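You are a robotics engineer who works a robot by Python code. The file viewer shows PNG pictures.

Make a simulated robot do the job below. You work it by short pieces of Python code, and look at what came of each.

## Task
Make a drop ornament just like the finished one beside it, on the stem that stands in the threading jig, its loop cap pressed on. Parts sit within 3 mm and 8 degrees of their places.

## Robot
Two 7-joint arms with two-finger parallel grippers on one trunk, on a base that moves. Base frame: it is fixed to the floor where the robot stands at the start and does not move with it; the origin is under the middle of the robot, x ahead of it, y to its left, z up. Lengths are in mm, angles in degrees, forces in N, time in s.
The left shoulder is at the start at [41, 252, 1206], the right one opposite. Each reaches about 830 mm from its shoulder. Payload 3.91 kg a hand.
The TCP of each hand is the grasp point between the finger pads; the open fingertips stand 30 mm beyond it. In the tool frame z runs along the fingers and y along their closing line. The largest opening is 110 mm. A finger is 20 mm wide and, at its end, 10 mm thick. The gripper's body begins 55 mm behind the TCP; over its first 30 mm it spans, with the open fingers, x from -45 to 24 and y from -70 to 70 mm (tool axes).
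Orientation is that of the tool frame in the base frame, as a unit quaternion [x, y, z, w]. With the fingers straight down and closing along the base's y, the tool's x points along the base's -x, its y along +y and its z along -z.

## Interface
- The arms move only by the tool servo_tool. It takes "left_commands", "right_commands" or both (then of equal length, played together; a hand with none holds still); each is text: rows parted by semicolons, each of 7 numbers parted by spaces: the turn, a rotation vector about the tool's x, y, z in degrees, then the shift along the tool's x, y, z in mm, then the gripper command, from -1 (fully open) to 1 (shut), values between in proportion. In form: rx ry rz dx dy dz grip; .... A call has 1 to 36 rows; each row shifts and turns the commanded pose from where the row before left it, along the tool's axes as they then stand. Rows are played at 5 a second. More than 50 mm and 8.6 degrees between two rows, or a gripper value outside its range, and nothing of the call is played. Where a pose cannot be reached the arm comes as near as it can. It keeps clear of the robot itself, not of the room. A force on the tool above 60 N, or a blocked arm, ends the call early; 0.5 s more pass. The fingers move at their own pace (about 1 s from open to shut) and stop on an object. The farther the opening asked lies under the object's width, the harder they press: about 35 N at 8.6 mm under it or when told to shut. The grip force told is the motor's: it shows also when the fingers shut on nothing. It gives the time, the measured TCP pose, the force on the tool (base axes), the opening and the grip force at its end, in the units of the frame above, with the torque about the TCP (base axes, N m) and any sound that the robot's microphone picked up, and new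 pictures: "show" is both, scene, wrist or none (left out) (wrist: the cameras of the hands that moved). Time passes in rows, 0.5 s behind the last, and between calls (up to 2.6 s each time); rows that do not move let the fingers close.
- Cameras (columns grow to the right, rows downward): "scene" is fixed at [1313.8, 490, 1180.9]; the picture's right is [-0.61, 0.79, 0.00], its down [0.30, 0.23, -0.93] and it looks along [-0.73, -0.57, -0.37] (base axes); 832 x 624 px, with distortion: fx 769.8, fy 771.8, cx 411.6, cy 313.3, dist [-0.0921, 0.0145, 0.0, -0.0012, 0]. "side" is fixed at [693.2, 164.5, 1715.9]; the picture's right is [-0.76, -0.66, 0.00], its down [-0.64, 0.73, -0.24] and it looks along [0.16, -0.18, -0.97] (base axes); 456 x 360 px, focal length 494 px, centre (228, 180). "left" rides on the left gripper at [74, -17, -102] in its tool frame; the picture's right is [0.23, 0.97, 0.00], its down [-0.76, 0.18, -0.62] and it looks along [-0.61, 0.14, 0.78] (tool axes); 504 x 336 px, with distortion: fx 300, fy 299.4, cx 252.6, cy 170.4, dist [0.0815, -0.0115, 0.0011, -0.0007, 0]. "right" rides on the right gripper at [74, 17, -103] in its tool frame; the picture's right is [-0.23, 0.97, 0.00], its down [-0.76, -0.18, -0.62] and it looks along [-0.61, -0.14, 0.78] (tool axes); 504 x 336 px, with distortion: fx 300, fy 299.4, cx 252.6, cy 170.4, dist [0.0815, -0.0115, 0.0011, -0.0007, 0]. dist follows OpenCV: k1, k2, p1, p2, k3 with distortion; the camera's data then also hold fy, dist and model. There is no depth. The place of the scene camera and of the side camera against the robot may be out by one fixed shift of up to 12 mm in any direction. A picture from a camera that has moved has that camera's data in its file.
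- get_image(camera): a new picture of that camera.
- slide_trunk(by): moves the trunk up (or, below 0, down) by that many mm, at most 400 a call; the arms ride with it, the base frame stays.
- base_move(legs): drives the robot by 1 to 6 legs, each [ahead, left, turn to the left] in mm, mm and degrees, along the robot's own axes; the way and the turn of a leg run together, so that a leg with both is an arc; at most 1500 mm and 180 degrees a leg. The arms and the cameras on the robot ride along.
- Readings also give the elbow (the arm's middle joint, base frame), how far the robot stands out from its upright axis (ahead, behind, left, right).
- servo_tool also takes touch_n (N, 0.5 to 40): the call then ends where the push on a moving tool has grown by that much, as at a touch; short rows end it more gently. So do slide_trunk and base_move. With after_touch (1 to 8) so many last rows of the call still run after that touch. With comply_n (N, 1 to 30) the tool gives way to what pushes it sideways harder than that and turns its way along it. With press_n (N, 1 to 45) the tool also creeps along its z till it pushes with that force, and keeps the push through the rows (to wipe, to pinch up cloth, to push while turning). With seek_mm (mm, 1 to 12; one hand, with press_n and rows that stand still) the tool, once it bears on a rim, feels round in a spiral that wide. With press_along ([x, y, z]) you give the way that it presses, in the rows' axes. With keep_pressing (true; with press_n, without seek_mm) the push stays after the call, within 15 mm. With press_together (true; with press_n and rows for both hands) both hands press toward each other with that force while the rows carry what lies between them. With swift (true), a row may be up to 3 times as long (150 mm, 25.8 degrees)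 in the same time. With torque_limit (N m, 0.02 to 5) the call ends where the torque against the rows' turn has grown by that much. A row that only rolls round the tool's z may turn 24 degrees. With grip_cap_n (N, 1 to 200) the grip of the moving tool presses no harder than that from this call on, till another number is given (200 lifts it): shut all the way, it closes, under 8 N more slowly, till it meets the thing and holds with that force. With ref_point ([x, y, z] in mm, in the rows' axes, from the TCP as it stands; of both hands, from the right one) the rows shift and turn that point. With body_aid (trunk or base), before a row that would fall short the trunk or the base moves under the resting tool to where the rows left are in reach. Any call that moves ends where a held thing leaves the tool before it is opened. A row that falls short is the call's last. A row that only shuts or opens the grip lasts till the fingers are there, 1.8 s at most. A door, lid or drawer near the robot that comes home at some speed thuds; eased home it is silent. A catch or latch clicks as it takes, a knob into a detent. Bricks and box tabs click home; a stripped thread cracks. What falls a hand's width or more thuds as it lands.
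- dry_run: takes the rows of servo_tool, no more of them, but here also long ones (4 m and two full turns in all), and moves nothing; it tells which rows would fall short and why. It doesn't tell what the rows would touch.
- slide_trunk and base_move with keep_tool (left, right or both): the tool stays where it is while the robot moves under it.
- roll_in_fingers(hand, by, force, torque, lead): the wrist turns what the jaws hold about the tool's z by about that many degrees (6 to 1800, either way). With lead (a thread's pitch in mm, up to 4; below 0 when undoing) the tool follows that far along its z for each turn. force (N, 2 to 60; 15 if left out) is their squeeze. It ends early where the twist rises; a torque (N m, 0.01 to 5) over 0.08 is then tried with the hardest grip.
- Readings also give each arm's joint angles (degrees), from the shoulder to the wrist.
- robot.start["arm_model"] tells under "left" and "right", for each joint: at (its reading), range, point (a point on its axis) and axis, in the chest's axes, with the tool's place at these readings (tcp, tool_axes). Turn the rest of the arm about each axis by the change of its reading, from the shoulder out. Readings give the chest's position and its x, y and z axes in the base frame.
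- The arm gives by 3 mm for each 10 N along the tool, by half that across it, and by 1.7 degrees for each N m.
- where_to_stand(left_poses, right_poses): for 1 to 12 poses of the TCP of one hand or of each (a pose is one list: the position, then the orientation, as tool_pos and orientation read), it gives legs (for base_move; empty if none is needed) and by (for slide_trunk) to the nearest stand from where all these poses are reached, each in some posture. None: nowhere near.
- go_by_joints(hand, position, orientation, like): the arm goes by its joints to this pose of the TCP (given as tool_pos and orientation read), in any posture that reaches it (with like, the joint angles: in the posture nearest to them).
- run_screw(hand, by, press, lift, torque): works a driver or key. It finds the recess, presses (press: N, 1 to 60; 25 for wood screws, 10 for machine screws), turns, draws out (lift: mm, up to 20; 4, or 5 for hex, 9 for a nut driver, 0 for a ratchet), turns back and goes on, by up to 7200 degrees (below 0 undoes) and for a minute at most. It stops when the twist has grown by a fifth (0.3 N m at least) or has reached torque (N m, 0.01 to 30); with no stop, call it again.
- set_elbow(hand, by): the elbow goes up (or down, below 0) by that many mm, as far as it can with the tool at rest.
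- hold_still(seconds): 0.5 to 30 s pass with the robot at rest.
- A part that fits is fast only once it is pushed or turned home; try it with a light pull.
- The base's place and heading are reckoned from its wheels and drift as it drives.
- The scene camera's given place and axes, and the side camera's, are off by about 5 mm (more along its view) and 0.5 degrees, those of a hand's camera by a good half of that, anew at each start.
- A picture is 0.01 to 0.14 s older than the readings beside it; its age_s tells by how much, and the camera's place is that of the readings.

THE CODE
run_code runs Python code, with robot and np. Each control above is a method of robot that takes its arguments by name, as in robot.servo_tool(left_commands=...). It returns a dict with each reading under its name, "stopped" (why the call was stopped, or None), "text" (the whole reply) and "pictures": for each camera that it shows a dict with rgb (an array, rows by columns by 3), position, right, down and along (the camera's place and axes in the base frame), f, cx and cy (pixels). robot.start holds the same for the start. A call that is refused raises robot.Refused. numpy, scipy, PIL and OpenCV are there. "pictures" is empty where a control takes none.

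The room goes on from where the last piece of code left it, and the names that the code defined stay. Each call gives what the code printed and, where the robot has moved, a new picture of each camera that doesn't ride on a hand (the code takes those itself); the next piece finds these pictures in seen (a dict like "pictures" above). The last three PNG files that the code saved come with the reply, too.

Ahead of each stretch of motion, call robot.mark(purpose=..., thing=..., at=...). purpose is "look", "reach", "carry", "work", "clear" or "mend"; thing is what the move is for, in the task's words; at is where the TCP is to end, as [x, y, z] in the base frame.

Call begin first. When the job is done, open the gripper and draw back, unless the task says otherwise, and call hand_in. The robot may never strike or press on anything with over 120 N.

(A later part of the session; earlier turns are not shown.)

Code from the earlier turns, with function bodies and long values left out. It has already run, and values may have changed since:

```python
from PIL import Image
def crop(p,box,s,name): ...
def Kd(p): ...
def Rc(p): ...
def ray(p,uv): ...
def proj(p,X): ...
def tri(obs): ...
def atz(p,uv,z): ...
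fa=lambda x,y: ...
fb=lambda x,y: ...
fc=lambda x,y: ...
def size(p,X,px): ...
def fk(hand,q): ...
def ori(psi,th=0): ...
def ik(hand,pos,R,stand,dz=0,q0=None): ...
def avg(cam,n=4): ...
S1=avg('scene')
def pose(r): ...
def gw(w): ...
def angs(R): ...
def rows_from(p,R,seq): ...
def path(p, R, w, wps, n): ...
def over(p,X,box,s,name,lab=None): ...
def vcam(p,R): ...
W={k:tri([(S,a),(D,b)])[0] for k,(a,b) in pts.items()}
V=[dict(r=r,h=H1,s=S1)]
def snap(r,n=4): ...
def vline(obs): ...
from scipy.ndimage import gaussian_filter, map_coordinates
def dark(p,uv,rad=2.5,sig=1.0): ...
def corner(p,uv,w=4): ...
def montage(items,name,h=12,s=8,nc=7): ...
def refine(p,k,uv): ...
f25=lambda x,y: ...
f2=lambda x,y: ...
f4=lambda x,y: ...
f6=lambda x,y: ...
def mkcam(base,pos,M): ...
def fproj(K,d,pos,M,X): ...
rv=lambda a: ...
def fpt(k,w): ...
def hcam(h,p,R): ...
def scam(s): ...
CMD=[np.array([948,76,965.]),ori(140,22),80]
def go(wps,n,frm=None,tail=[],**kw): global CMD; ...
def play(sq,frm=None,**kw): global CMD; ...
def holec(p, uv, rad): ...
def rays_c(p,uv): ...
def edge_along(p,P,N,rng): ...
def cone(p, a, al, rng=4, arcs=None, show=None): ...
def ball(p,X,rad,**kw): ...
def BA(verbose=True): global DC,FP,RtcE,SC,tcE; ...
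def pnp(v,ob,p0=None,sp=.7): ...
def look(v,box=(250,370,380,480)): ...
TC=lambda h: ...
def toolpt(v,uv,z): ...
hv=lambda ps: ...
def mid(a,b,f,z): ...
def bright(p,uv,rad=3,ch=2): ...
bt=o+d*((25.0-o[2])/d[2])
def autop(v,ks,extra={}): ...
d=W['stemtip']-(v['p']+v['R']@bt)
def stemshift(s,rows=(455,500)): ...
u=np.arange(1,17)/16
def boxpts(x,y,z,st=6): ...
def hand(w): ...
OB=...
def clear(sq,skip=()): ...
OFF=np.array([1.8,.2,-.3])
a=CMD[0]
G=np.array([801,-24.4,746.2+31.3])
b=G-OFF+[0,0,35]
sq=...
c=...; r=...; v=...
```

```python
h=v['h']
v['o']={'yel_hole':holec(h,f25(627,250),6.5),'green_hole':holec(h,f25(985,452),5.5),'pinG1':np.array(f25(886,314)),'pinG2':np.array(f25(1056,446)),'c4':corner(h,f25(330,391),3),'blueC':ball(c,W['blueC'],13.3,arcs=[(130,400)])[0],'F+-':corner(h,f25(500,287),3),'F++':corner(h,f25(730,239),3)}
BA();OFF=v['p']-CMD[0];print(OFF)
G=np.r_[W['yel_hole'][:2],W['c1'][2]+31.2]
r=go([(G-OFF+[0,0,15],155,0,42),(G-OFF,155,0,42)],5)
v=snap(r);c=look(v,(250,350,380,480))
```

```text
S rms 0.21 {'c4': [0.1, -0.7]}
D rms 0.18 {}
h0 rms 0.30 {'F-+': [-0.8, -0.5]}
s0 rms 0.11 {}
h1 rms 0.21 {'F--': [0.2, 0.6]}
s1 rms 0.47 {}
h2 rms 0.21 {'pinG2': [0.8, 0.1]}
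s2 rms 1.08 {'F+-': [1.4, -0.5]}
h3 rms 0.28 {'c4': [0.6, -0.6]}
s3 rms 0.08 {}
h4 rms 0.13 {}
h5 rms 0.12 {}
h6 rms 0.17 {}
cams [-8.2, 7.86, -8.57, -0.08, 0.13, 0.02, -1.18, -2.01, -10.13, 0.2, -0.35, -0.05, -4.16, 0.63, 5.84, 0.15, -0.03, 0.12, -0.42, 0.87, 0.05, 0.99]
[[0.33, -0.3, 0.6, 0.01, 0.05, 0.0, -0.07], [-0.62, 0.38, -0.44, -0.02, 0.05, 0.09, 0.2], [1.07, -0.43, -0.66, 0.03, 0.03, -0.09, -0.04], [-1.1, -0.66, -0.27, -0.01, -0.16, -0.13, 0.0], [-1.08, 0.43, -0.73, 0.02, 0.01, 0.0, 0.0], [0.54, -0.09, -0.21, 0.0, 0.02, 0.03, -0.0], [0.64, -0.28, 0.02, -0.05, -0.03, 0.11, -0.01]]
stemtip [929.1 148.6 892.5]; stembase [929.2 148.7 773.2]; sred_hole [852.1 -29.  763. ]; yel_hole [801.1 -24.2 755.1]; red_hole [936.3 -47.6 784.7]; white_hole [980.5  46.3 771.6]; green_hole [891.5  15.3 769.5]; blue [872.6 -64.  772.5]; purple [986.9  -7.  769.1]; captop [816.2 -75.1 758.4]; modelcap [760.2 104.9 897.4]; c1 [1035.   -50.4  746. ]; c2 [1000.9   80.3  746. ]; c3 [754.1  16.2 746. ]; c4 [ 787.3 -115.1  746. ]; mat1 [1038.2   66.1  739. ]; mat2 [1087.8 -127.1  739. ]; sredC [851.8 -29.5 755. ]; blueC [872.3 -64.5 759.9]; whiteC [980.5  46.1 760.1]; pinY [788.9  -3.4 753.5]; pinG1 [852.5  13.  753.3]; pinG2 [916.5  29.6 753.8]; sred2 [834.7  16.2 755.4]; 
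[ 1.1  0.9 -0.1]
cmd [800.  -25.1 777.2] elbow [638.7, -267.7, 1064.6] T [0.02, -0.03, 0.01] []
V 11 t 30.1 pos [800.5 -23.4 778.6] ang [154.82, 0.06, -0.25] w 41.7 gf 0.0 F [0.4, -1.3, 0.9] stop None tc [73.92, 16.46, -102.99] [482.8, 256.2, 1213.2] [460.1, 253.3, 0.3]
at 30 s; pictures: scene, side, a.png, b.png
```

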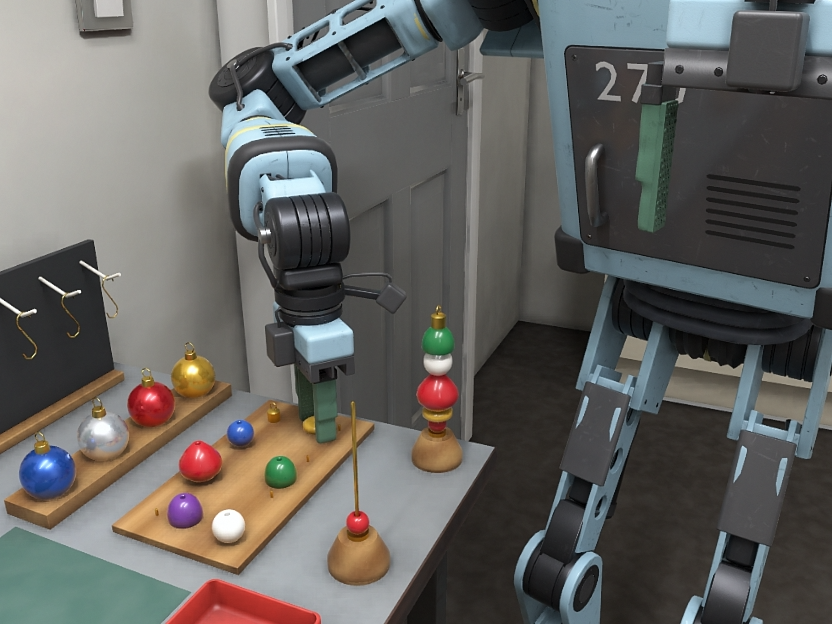

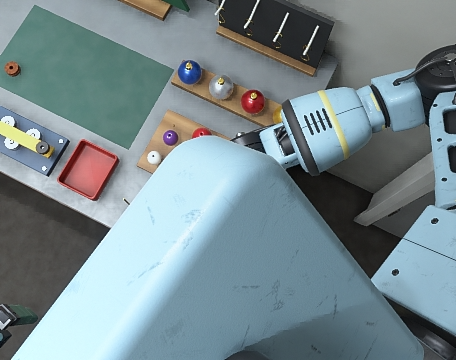

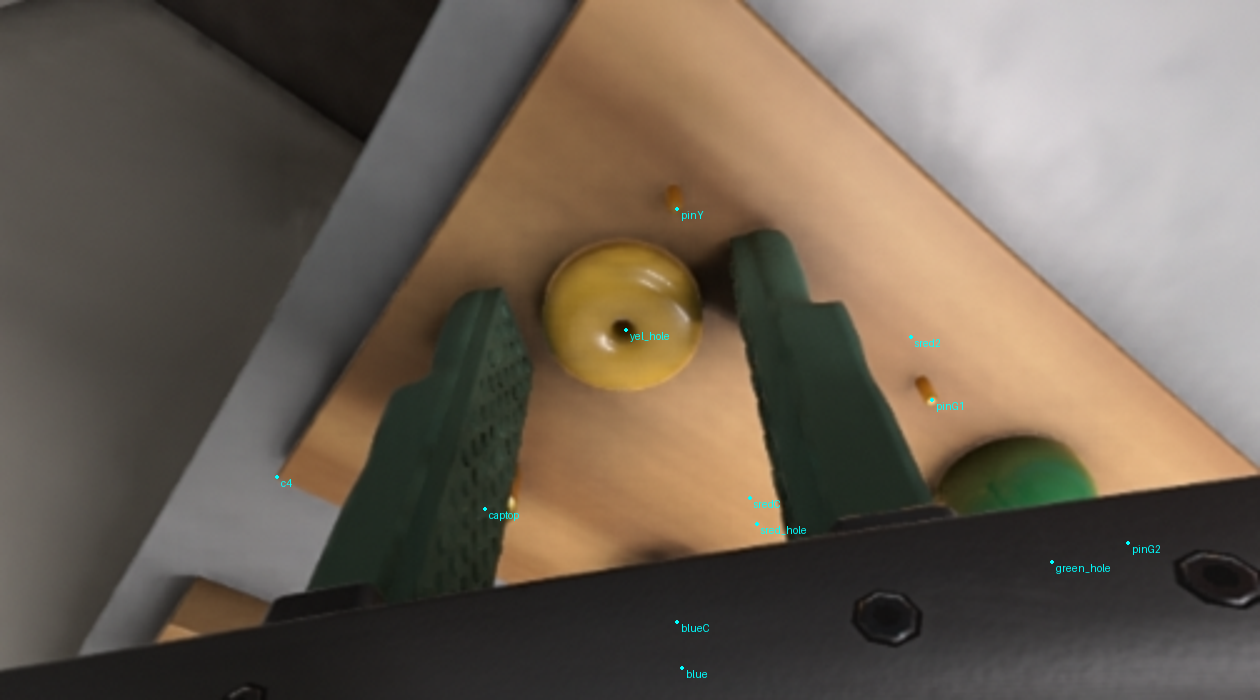

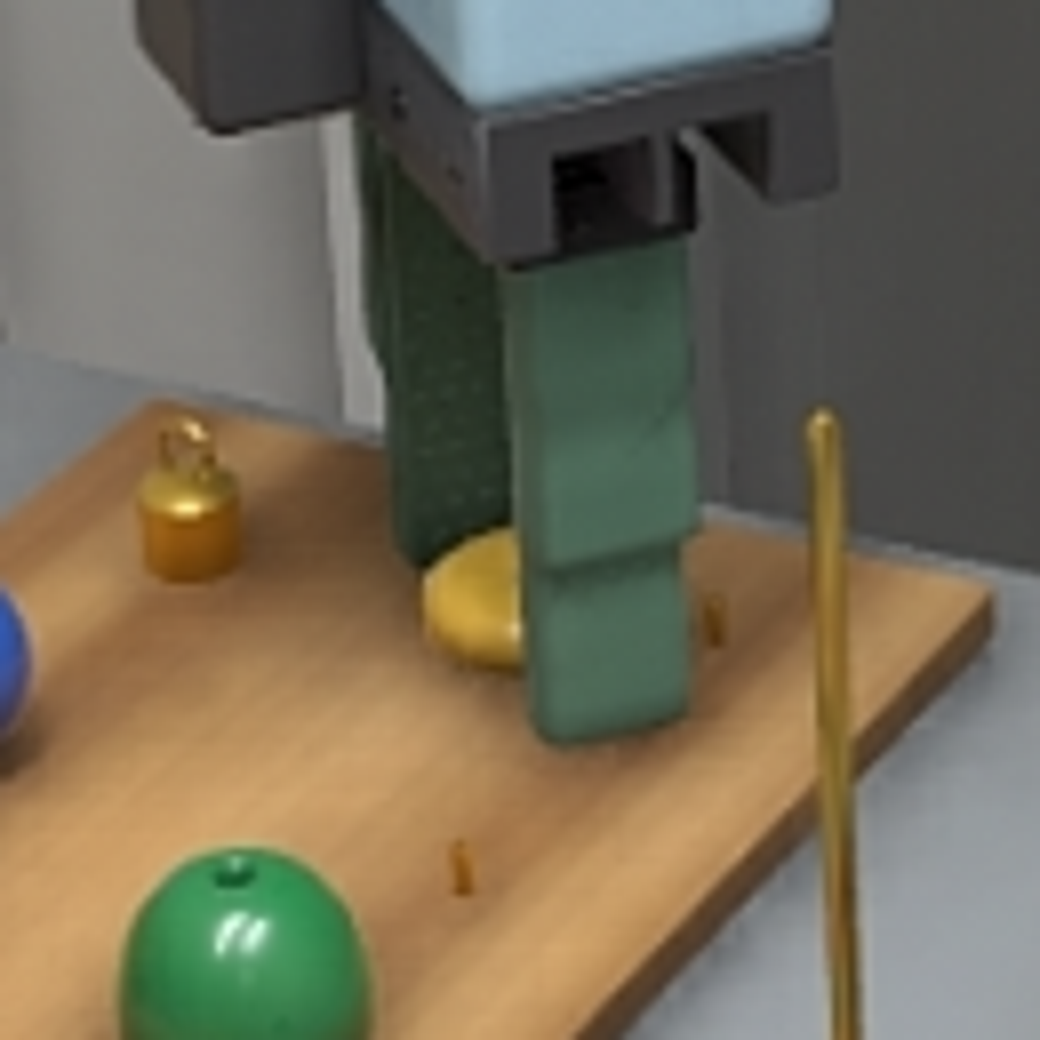

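```python
h=v['h'];v['o']={'yel_hole':holec(h,f25(623,330),7),'pinG1':np.array(f25(930.5,401.5)),'c4':corner(h,f25(276,478),3)}
pnp(v,v['o'],CMD[0]+OFF);ht=v['R'].T@(W['yel_hole']-v['p']);print('hole in tool',ht.round(2).tolist());zb=v['p'][2]-W['c1'][2]
r=play([(CMD[0],CMD[1],1)]);v=snap(r)
def intool(h,uv,z):
    o,d=ray(TC(h),uv);return o+d*((z-o[2])/d[2])
ht=intool(v['h'],holec(v['h'],f25(624,330),7),ht[2]);print(ht.round(2).tolist(),zb)
def carry(ht,zb,ps0,gap=5,ps=132,n=14,skip=(),f1=.3,f2=.78):
    global OFF
    OFF=np.array([2.2,1.0,.5]);Rg=ori(ps,0);b=W['stemtip']+[0,0,gap]-Rg@[ht[0],ht[1],zb]-OFF;a=CMD[0]
    sq=path(a,CMD[1],0,[(a+[0,0,45],ps0,0,0),(mid(a,b,f1,b[2]-25),ps0+.3*(ps-ps0),0,0),(mid(a,b,f2,b[2]+14),ps+.1*(ps0-ps),0,0),(b,ps,0,0)],n)
    assert clear([(q,Q,gw(35)) for q,Q,g in sq],skip)>4
    return play(sq)
if 27<r['right_width']<32:
    robot.mark(purpose='carry',thing='yellow disc bead',at=[929,148.6,842])
    r=carry(ht,zb,155,skip=['yel']);v=snap(r);c=look(v,(290,320,420,450))
```

```text
pnp [801.15, -23.8, 777.12] [0.03, 0.35, -0.04, -0.02, 0.01, 0.03] {'yel_hole': [0.0, 0.0], 'pinG1': [0.0, -0.3], 'c4': [-0.0, 0.1]}
hole in tool [-0.15, -0.23, 22.03]
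cmd [800.  -25.1 777.2] elbow [635.9, -267.3, 1063.7] T [-0.02, 0.01, 0.01] []
V 12 t 31.1 pos [800.4 -24.6 777.8] ang [154.82, -0.11, 0.02] w 29.0 gf 17.0 F [0.5, 0.0, 3.8] stop None tc [74.4, 17.46, -103.84] [482.7, 256.3, 1213.2] [460.1, 253.3, 0.3]
[-0.81, 0.29, 22.03] 31.15806317237457
clear {'stem': 10.5, 'cap': 21.1, 'pinY': 9.4}
cmd [926.1 148.  928.2] elbow [782.2, -121.3, 1075.9] T [0.01, -0.01, 0.02] []
V 13 t 34.4 pos [926.5 149.  928. ] ang [132.1, 0.03, 0.36] w 29.0 gf 16.4 F [0.3, -0.3, 0.5] stop None tc [74.76, 17.46, -102.35] [483.2, 256.3, 1212.4] [460.1, 253.3, 0.3]
at 34 s; pictures: scene, side, a.png, b.png
```

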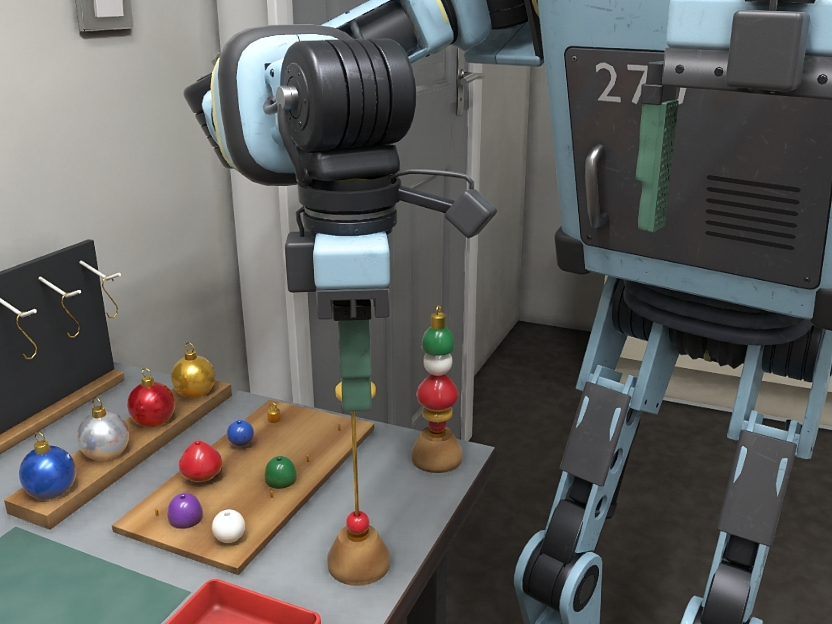

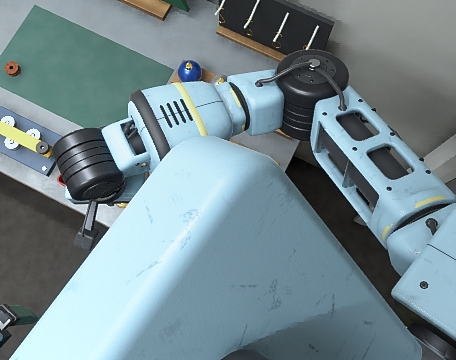

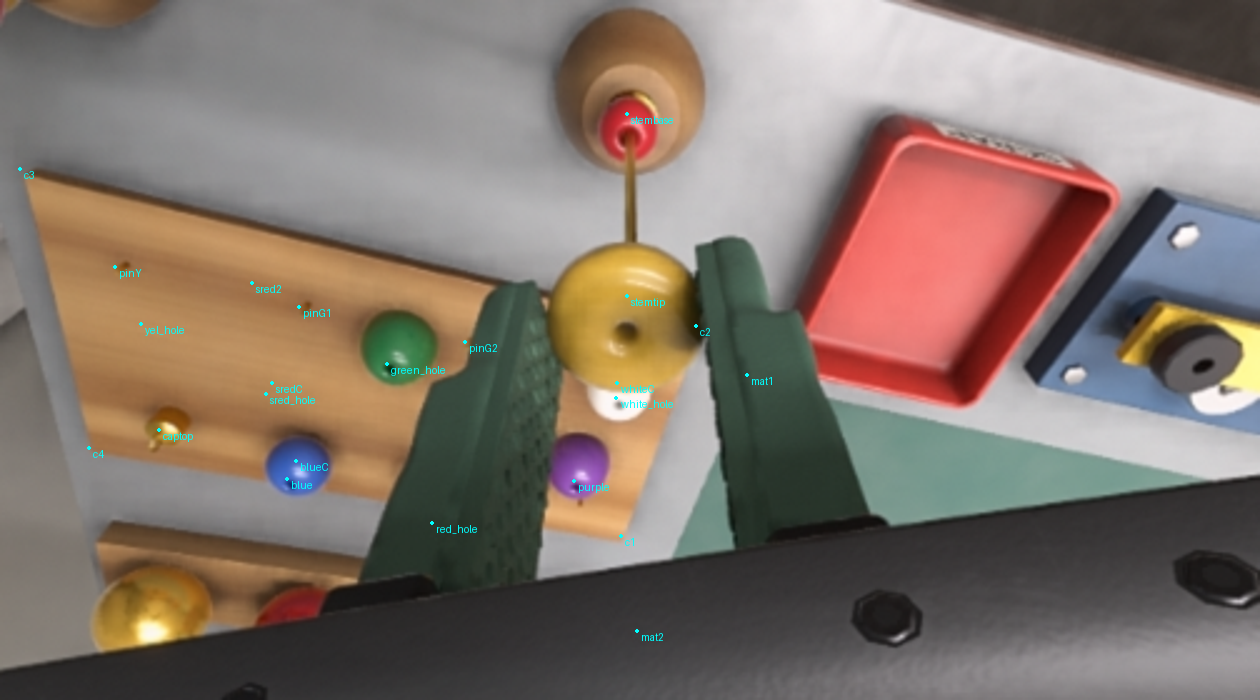

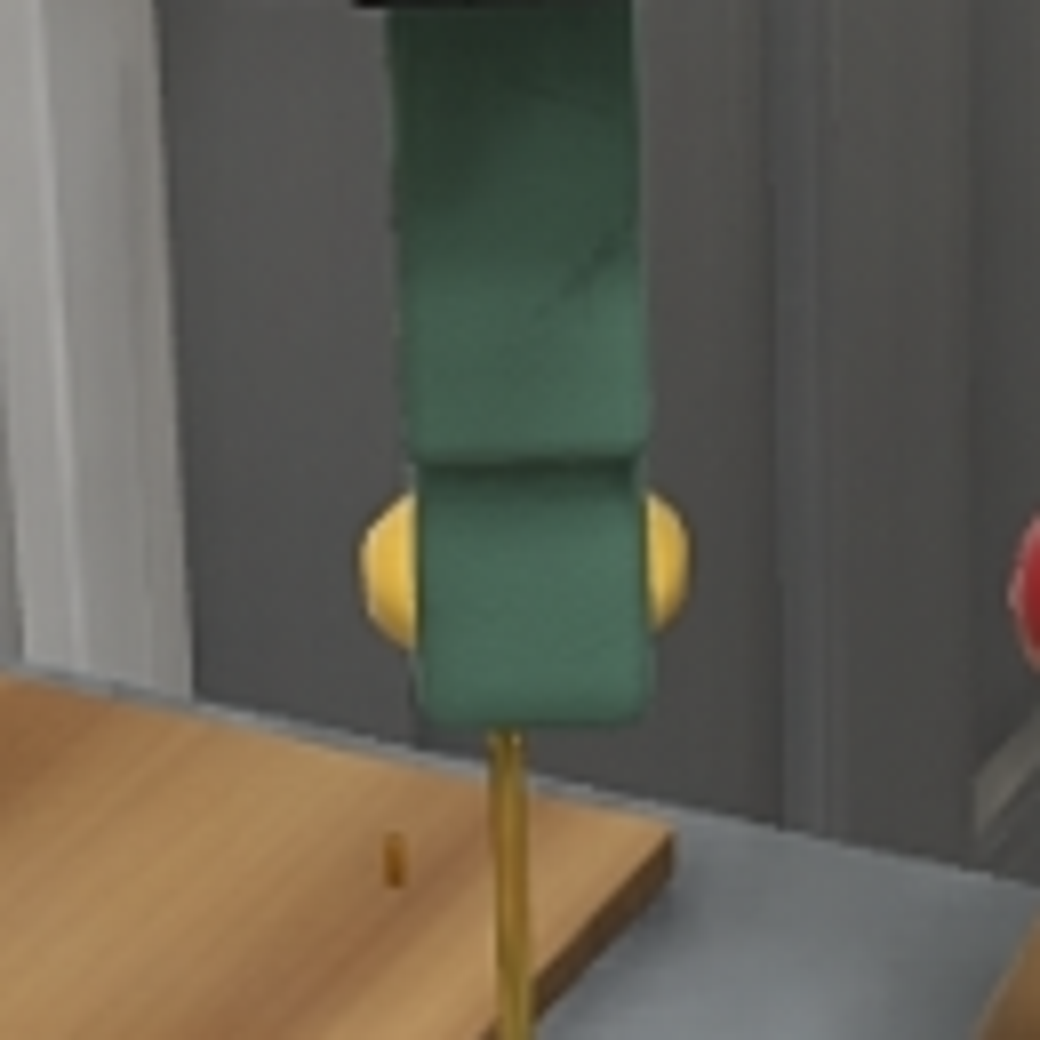

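```python
def lr(c,X,rad,rng=3,dz=(-1,-.5,0,.5,1)):
    # sideways offset (mm, along n) of an upright round thing from X, and its radius
    d=X-c['position'];n=np.cross(d,[0,0,1]);n/=np.linalg.norm(n);res=[]
    for z in dz:
        Y=X+[0,0,z];P=proj(c,[Y-rad*n,Y+rad*n]);N=P[1]-P[0];L=np.linalg.norm(N);N/=L
        E,ok=edge_along(c,P,np.array([N,N]),rng);e=((E-P)@N)*2*rad/L
        if ok.all():res.append([e.mean(),rad+(e[1]-e[0])/2])
    return np.median(res,0),n
def stemlat(c,zs):
    out=[]
    for z in zs:
        X=np.r_[W['stemtip'][:2],z];n=np.cross(X-c['position'],[0,0,1]);n/=np.linalg.norm(n);t=np.arange(-5,5.01,.1);P=proj(c,X+t[:,None]*n)
        Z=map_coordinates(c['f32'][...,2],[P[:,1],P[:,0]],order=1);bg=np.interp(t,[-4.5,4.5],[Z[:10].mean(),Z[-10:].mean()]);w=np.clip(bg-Z,0,None);w=np.clip(w/w.max()-.25,0,.4);out.append((w*t).sum()/w.sum())
    return np.array(out),n
ob=autop(v,['green_hole','blue','blueC','purple','white_hole','c1','c3','c4'])
h=v['h'];c=v['c'];sc=scam(v['s']);ht=intool(h,holec(h,f25(626,332),7),ht[2]);print(ht.round(2).tolist())
Xb=v['p']+v['R']@[ht[0],ht[1],zb-5];e=W['stemtip']-Xb;print('err',e.round(2).tolist(),'tool',(v['R'].T@e).round(2).tolist())
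print('scene disc',[x.round(2).tolist() for x in lr(sc,Xb,15)],'hand disc',lr(c,Xb,15)[0].round(2).tolist())
print('stem hand',[x.round(2).tolist() for x in stemlat(c,[830,845,860,865])],'stem scene',lr(sc,W['stemtip']-[0,0,25],1.5,1.5,range(-10,10))[0].round(2).tolist(),lr(scam(V[10]['s']),W['stemtip']-[0,0,8],1.5,1.5,range(-4,5))[0].round(2).tolist())
```

```text
pnp [926.42, 150.15, 927.37] [-1.91, 1.17, -1.31, 0.04, 0.1, 0.05] {'green_hole': [-0.2, 0.3], 'blue': [-0.4, -0.0], 'blueC': [0.1, -0.0], 'purple': [-0.0, -0.1], 'white_hole': [-0.1, -0.2], 'c1': [0.4, -0.5], 'c4': [-0.3, 0.3]}
pnp [926.5, 150.11, 927.58] [-1.83, 1.14, -1.09, 0.08, 0.17, 0.08] {'green_hole': [-0.1, 0.3], 'blue': [-0.4, -0.1], 'blueC': [0.2, -0.0], 'purple': [-0.0, -0.0], 'white_hole': [-0.1, -0.2], 'c1': [0.3, -0.4], 'c3': [-0.5, 0.3], 'c4': [-0.1, 0.2]}
[-0.55, 0.55, 22.03]
err [1.77, -1.67, -8.91] tool [-2.46, 0.14, 8.9]
scene disc [[-0.34, 14.93], [-0.68, 0.74, 0.0]] hand disc [0.52, 14.88]
stem hand [[0.15, 0.14, 0.12, -0.51], [-0.87, -0.49, 0.0]] stem scene [-0.23, 1.65] [0.04, 1.2]
at 34 s; pictures: none, as the robot has not moved
```

```python
OFF=v['p']-CMD[0];d=v['R']@[-2.2,.35,0];d[2]=0;a=CMD[0]+d;tot=v['p'][2]-842
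r=play([(a-[0,0,z],CMD[1],1) for z in [1.5,3.5,6,9,12.5,*np.linspace(17,tot,15)]],touch_n=5)
v=snap(r);c=look(v);crop(v['s'],(270,350,450,600),4,'b.png')
```

```text
cmd [927.9 146.6 842.6] elbow [767.7, -113.4, 1040.7] T [0.02, 0.01, 0.03] []
V 14 t 38.8 pos [928.9 148.4 841.5] ang [132.2, 0.06, -0.15] w 29.0 gf 16.4 F [-0.9, -0.3, -0.1] stop None tc [73.29, 16.68, -104.27] [483.2, 256.2, 1212.5] [460.1, 253.3, 0.3]
at 39 s; pictures: scene, side, a.png, b.png
```

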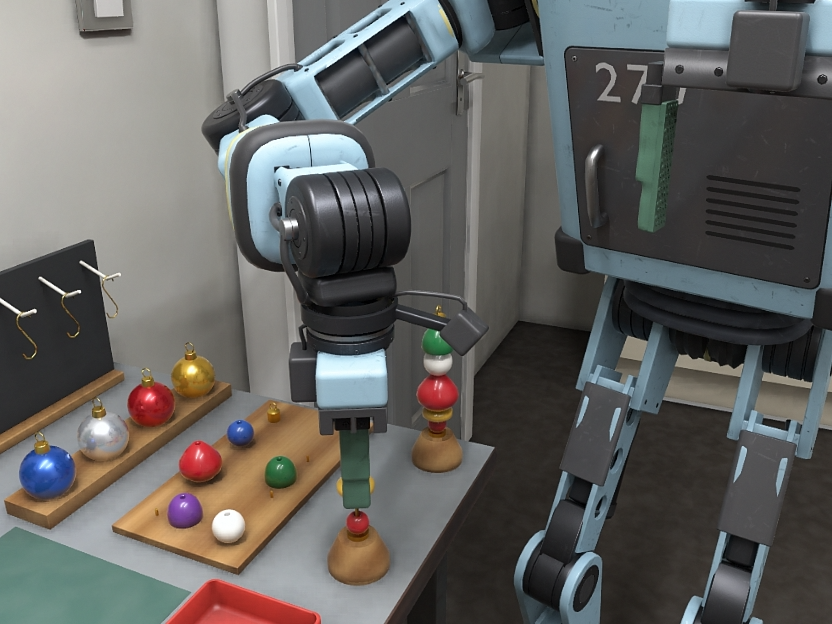

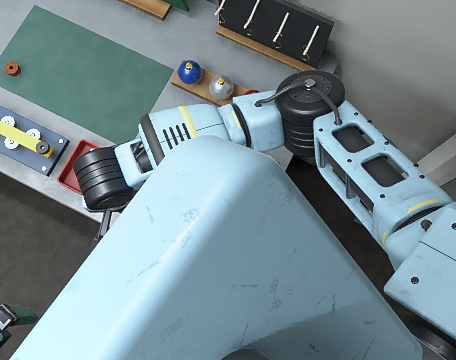

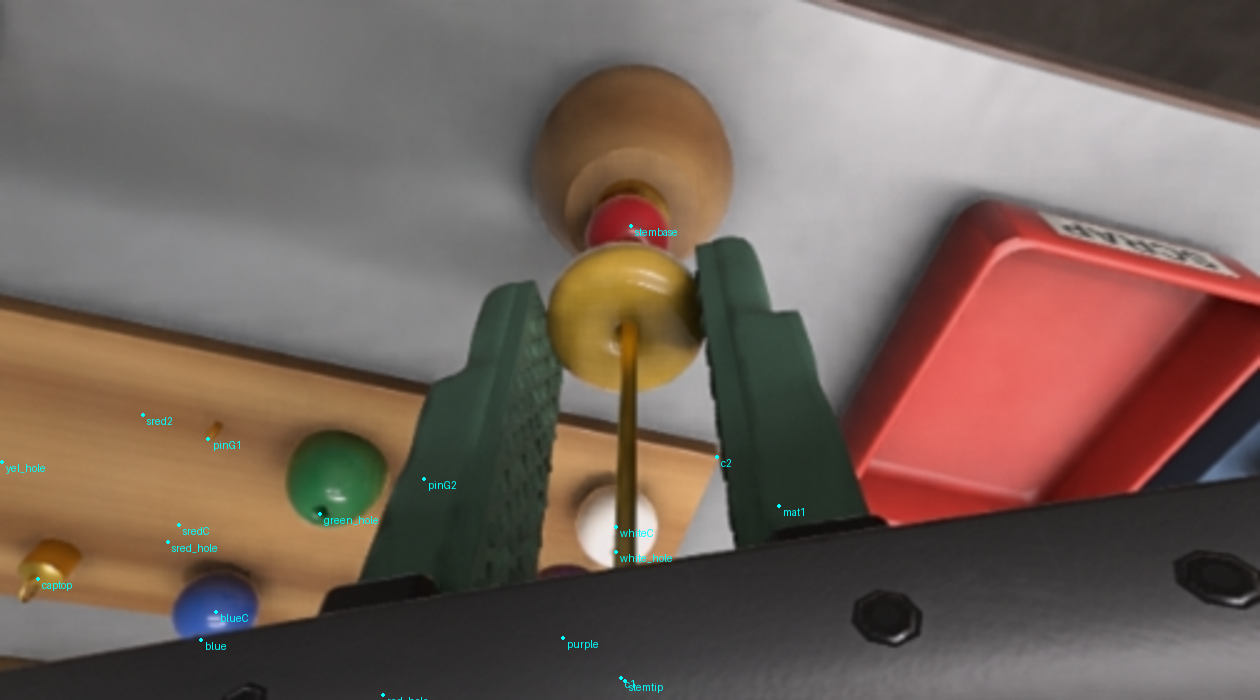

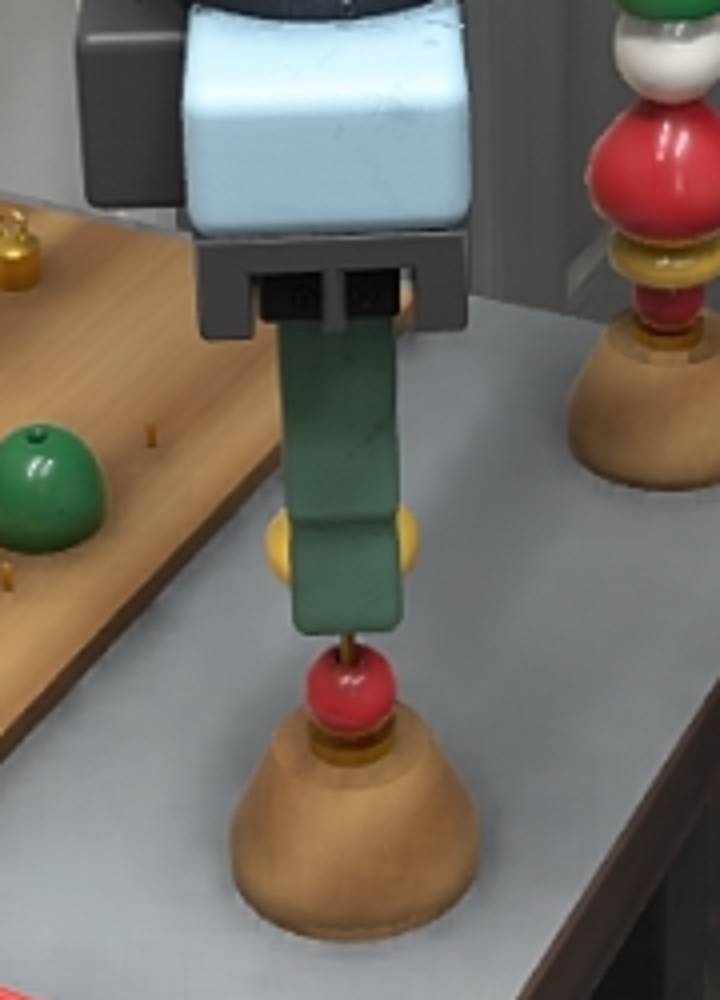

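```python
def leave_reach(old,new,G,ps,w,wopen,via,n=13,up=40,skip=(),back=28,rise=22):
    global OFF
    OFF=np.array([1.3,.9,-.2]);a=CMD[0];p0=angs(CMD[1])[0];b=G-OFF+[0,0,up]
    sq=path(a,CMD[1],wopen,[(a-back*hv(p0)+[0,0,rise],p0,0,max(w,wopen))]+via+[(b,ps,0,w)],n)
    assert clear(sq+[(G,ori(ps,0),gw(w))],skip)>3
    robot.mark(purpose='clear',thing=old,at=(a+OFF).tolist());play([(a,CMD[1],gw(wopen))])
    robot.mark(purpose='reach',thing=new,at=G.tolist());return play(sq)
OB['yel']=(929.2,148.5,15,801)
G=np.r_[W['red_hole'][:2],781.]
r=leave_reach('yellow disc bead','big red drop bead',G,115,52,46,[(np.array([948,30,870.]),122,0,52),(np.array([937,-40,848.]),116,0,52)],up=44)
v=snap(r);c=look(v,(150,370,280,500));crop(v['s'],(140,290,480,600),3,'b.png')
```

```text
clear {'stem': 11.6, 'yel': 20.4, 'red': 5.9, 'blue': 10.3, 'purple': 7.3, 'pinP': 27.6}
cmd [927.9 146.6 842.6] elbow [767.7, -113.4, 1040.7] T [-0.01, -0.05, -0.03] []
cmd [935.  -48.5 825.2] elbow [691.1, -231.3, 1068.6] T [0.01, 0.02, -0.01] []
V 15 t 42.4 pos [935.6 -47.9 825.2] ang [114.91, 0.13, -0.22] w 51.6 gf 0.0 F [0.5, 0.1, -0.5] stop None tc [73.0, 17.18, -104.5] [483.3, 256.2, 1212.3] [460.1, 253.3, 0.3]
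at 42 s; pictures: scene, side, a.png, b.png
```

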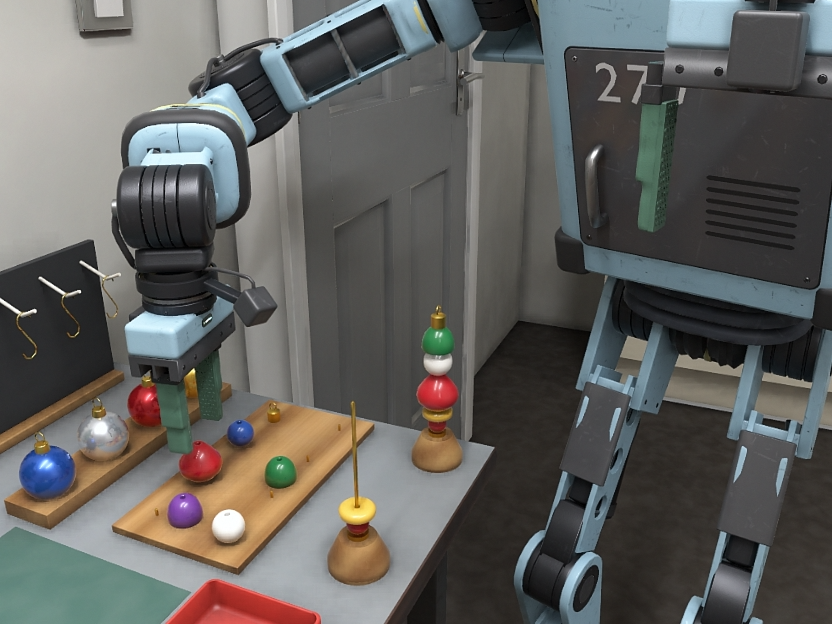

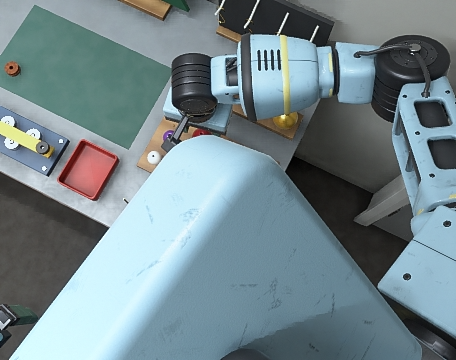

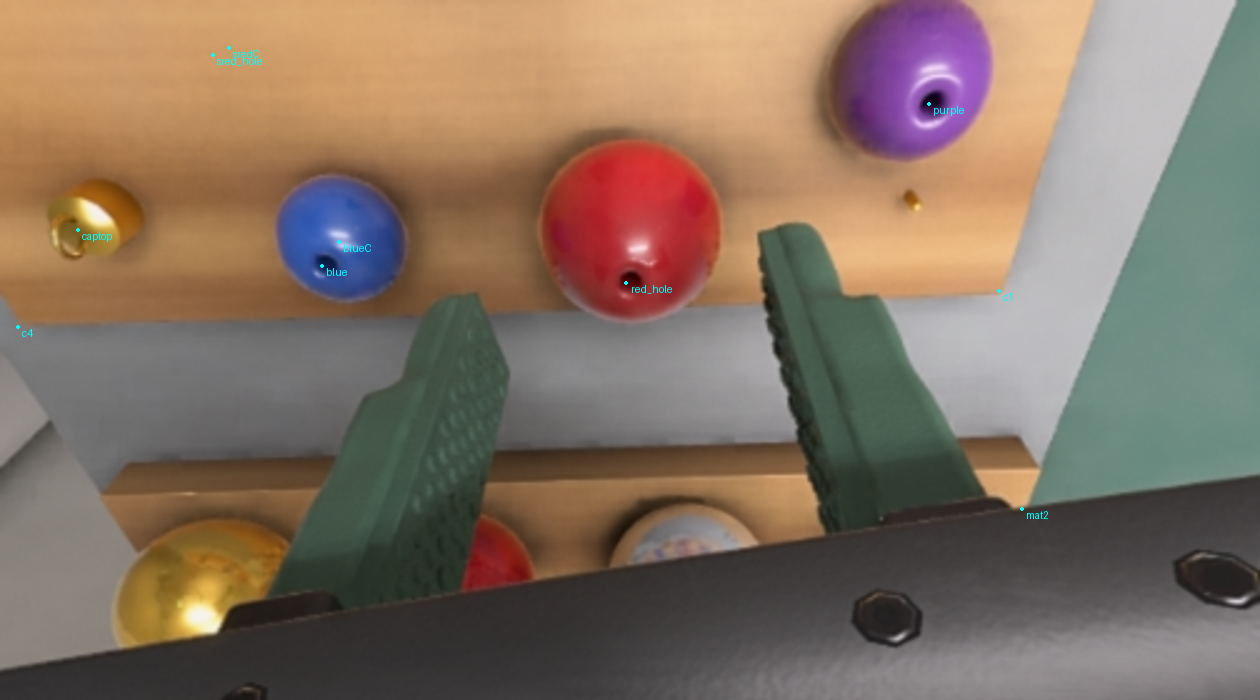

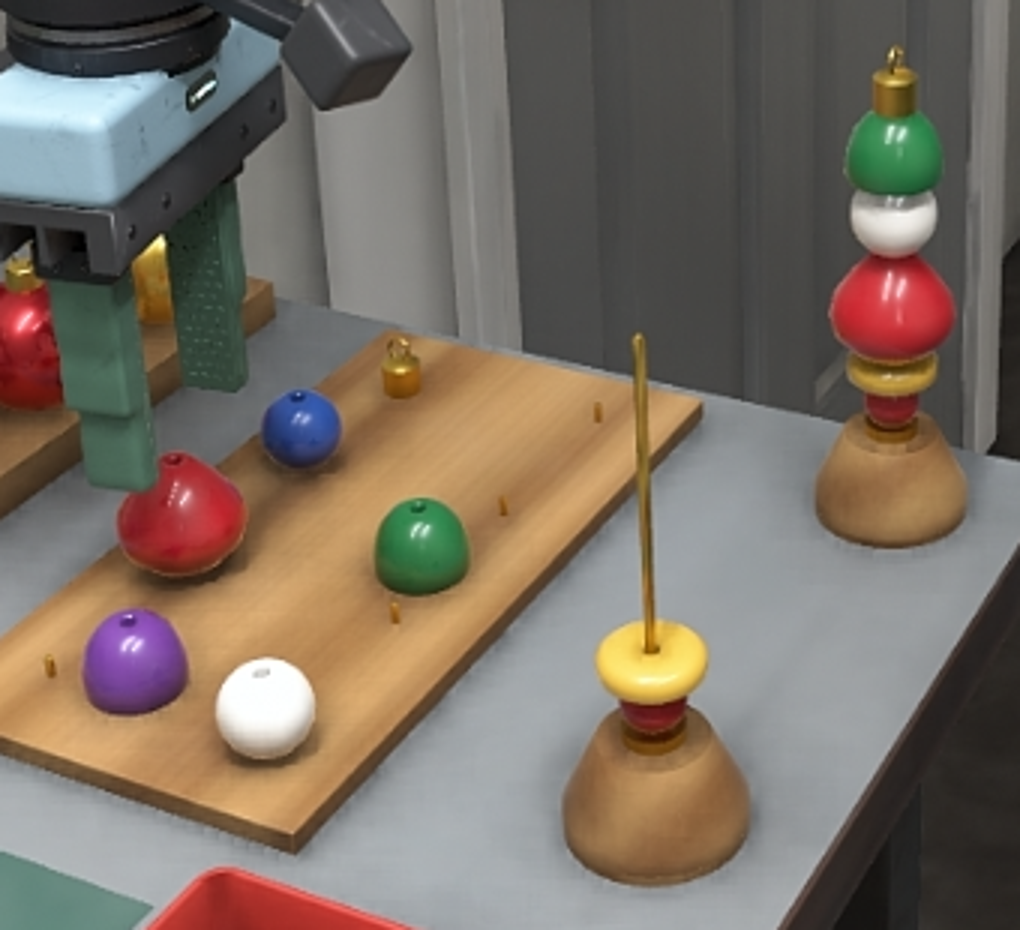

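```python
h=v['h']
v['o']={'red_hole':holec(h,f25(630,280),6.5),'purple':holec(h,f25(933,103),6.5),'blue':holec(h,f25(325,264),6),'c1':corner(h,f25(1002,292),3),'c4':corner(h,f25(19,324),3),'blueC':ball(c,W['blueC'],13.3)[0],'F+-':corner(h,f25(476,292),3),'F++':corner(h,f25(757,233),3)}
BA(False);OFF=v['p']-CMD[0];print(OFF,W['red_hole'],W['c1'],W['stemtip'],tcE)
print([(z,proj(SC,np.r_[W['red_hole'][:2],z]).round(1).tolist(),lr(SC,np.r_[W['red_hole'][:2],z],19.5,3,[0])[0].round(2).tolist()) for z in range(755,771,2)])
G=np.r_[W['red_hole'][:2],W['c1'][2]+39]
r=go([(G-OFF+[0,0,20],115,0,52),(G-OFF,115,0,52)],5)
v=snap(r);c=look(v,(140,390,270,520))
```

```text
[0.4 0.4 0.6] [936.3 -47.7 784.7] [1035.   -51.1  746.1] [929.2 148.5 892.6] [ 70.4  17.6 -97.7]
[(755, [201.2, 469.7], [-0.19, 18.47]), (757, [201.0, 468.0], [-1.41, 20.25]), (759, [200.7, 466.2], [-0.33, 20.11]), (761, [200.5, 464.5], [-0.28, 20.16]), (763, [200.3, 462.7], [-0.23, 20.11]), (765, [200.0, 460.9], [-0.23, 20.01]), (767, [199.8, 459.2], [-0.14, 19.73]), (769, [199.6, 457.4], [-0.28, 19.22])]
cmd [935.9 -48.  784.5] elbow [693.0, -222.5, 1050.8] T [0.02, -0.01, 0.02] []
V 16 t 43.8 pos [935.7 -47.1 785.3] ang [114.91, 0.13, -0.22] w 51.6 gf 0.1 F [0.6, 0.0, 0.5] stop None tc [73.9, 17.38, -104.4] [483.3, 256.2, 1212.3] [460.1, 253.3, 0.3]
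at 44 s; pictures: scene, side, a.png, b.png
```

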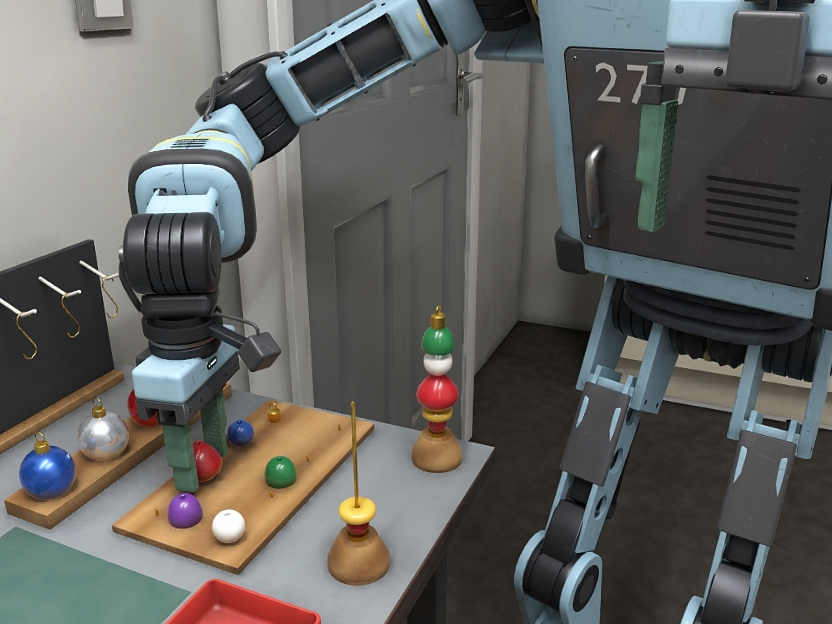

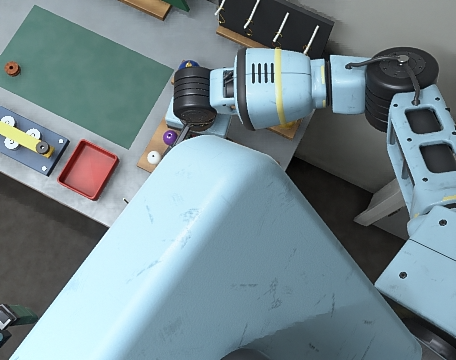

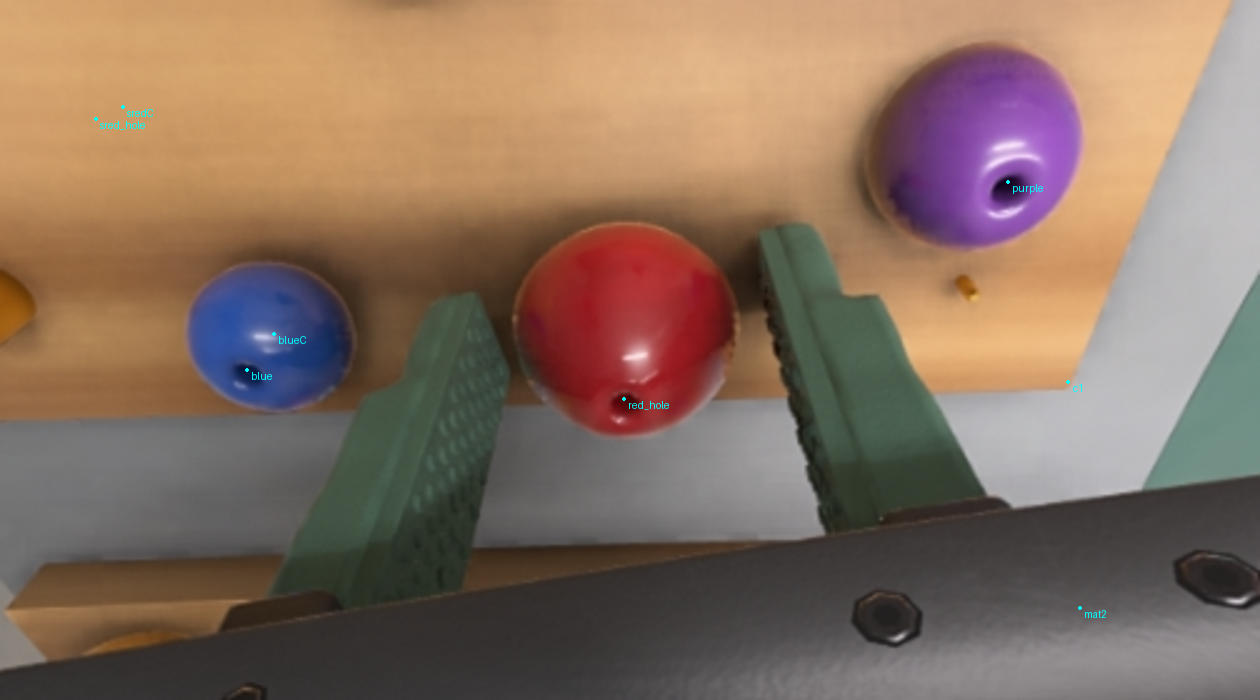

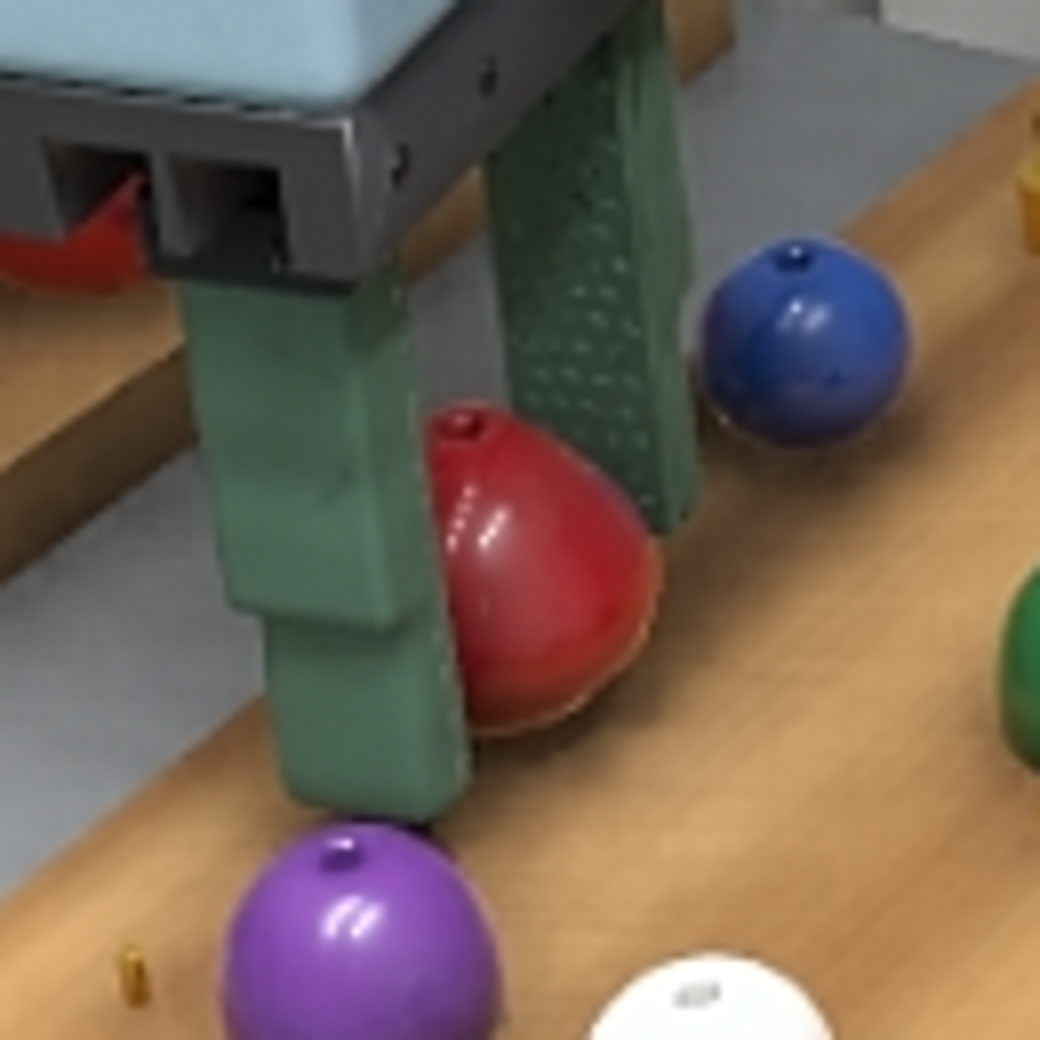

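```python
h=v['h'];v['o']={'red_hole':holec(h,f25(624,404),7.5),'purple':holec(h,f25(1009,188),8),'blue':holec(h,f25(247,373),7),'c1':corner(h,f25(1070,388),3),'blueC':ball(c,W['blueC'],13.3)[0]}
pnp(v,v['o'],CMD[0]+OFF,1.0);ht=v['R'].T@(W['red_hole']-v['p']);zb=v['p'][2]-W['c1'][2];print('hole in tool',ht.round(2).tolist(),zb)
Xe=np.r_[W['red_hole'][:2],762];print(lr(v['c'],Xe,20)[0].round(2).tolist(),ball(v['c'],Xe,20,arcs=[(170,340)]));c0=v['c']
if abs(ht[1])<.5:
    r=play([(CMD[0],CMD[1],1)]);v=snap(r)
    ht=intool(v['h'],holec(v['h'],f25(624,404),7.5),ht[2]);print(ht.round(2).tolist(),ball(mkcam(v['h'],c0['position'],Rc(c0)),Xe,20,arcs=[(170,340)]))
    Image.fromarray(np.hstack([V[-2]['h']['rgb'][75:190,185:315],v['h']['rgb'][75:190,185:315]])).resize((1300,575),Image.BICUBIC).save('a.png')
```

```text
pnp [935.93, -46.99, 785.04] [-0.41, 0.66, -0.07, 0.01, 0.02, 0.11] {'red_hole': [-0.2, -0.0], 'purple': [0.1, 0.1], 'blue': [0.3, -0.1], 'c1': [0.2, -1.3], 'blueC': [-0.0, 0.0]}
hole in tool [-0.77, 0.09, 0.32] 38.93180847840233
[0.51, 20.58] (array([249.9, 136.4]), 21.62, 0.17, 55)
cmd [935.9 -48.  784.5] elbow [693.0, -222.5, 1050.8] T [0.04, 0.02, -0.01] []
V 17 t 44.5 pos [935.7 -47.2 785.3] ang [114.91, 0.13, -0.22] w 40.3 gf 13.5 F [0.3, -0.3, 0.2] stop None tc [73.95, 17.51, -104.5] [483.3, 256.2, 1212.3] [460.1, 253.3, 0.3]
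[-0.83, 0.19, 0.32] (array([250.2, 135.6]), 21.25, 0.18, 56)
at 45 s; pictures: scene, side, a.png
```

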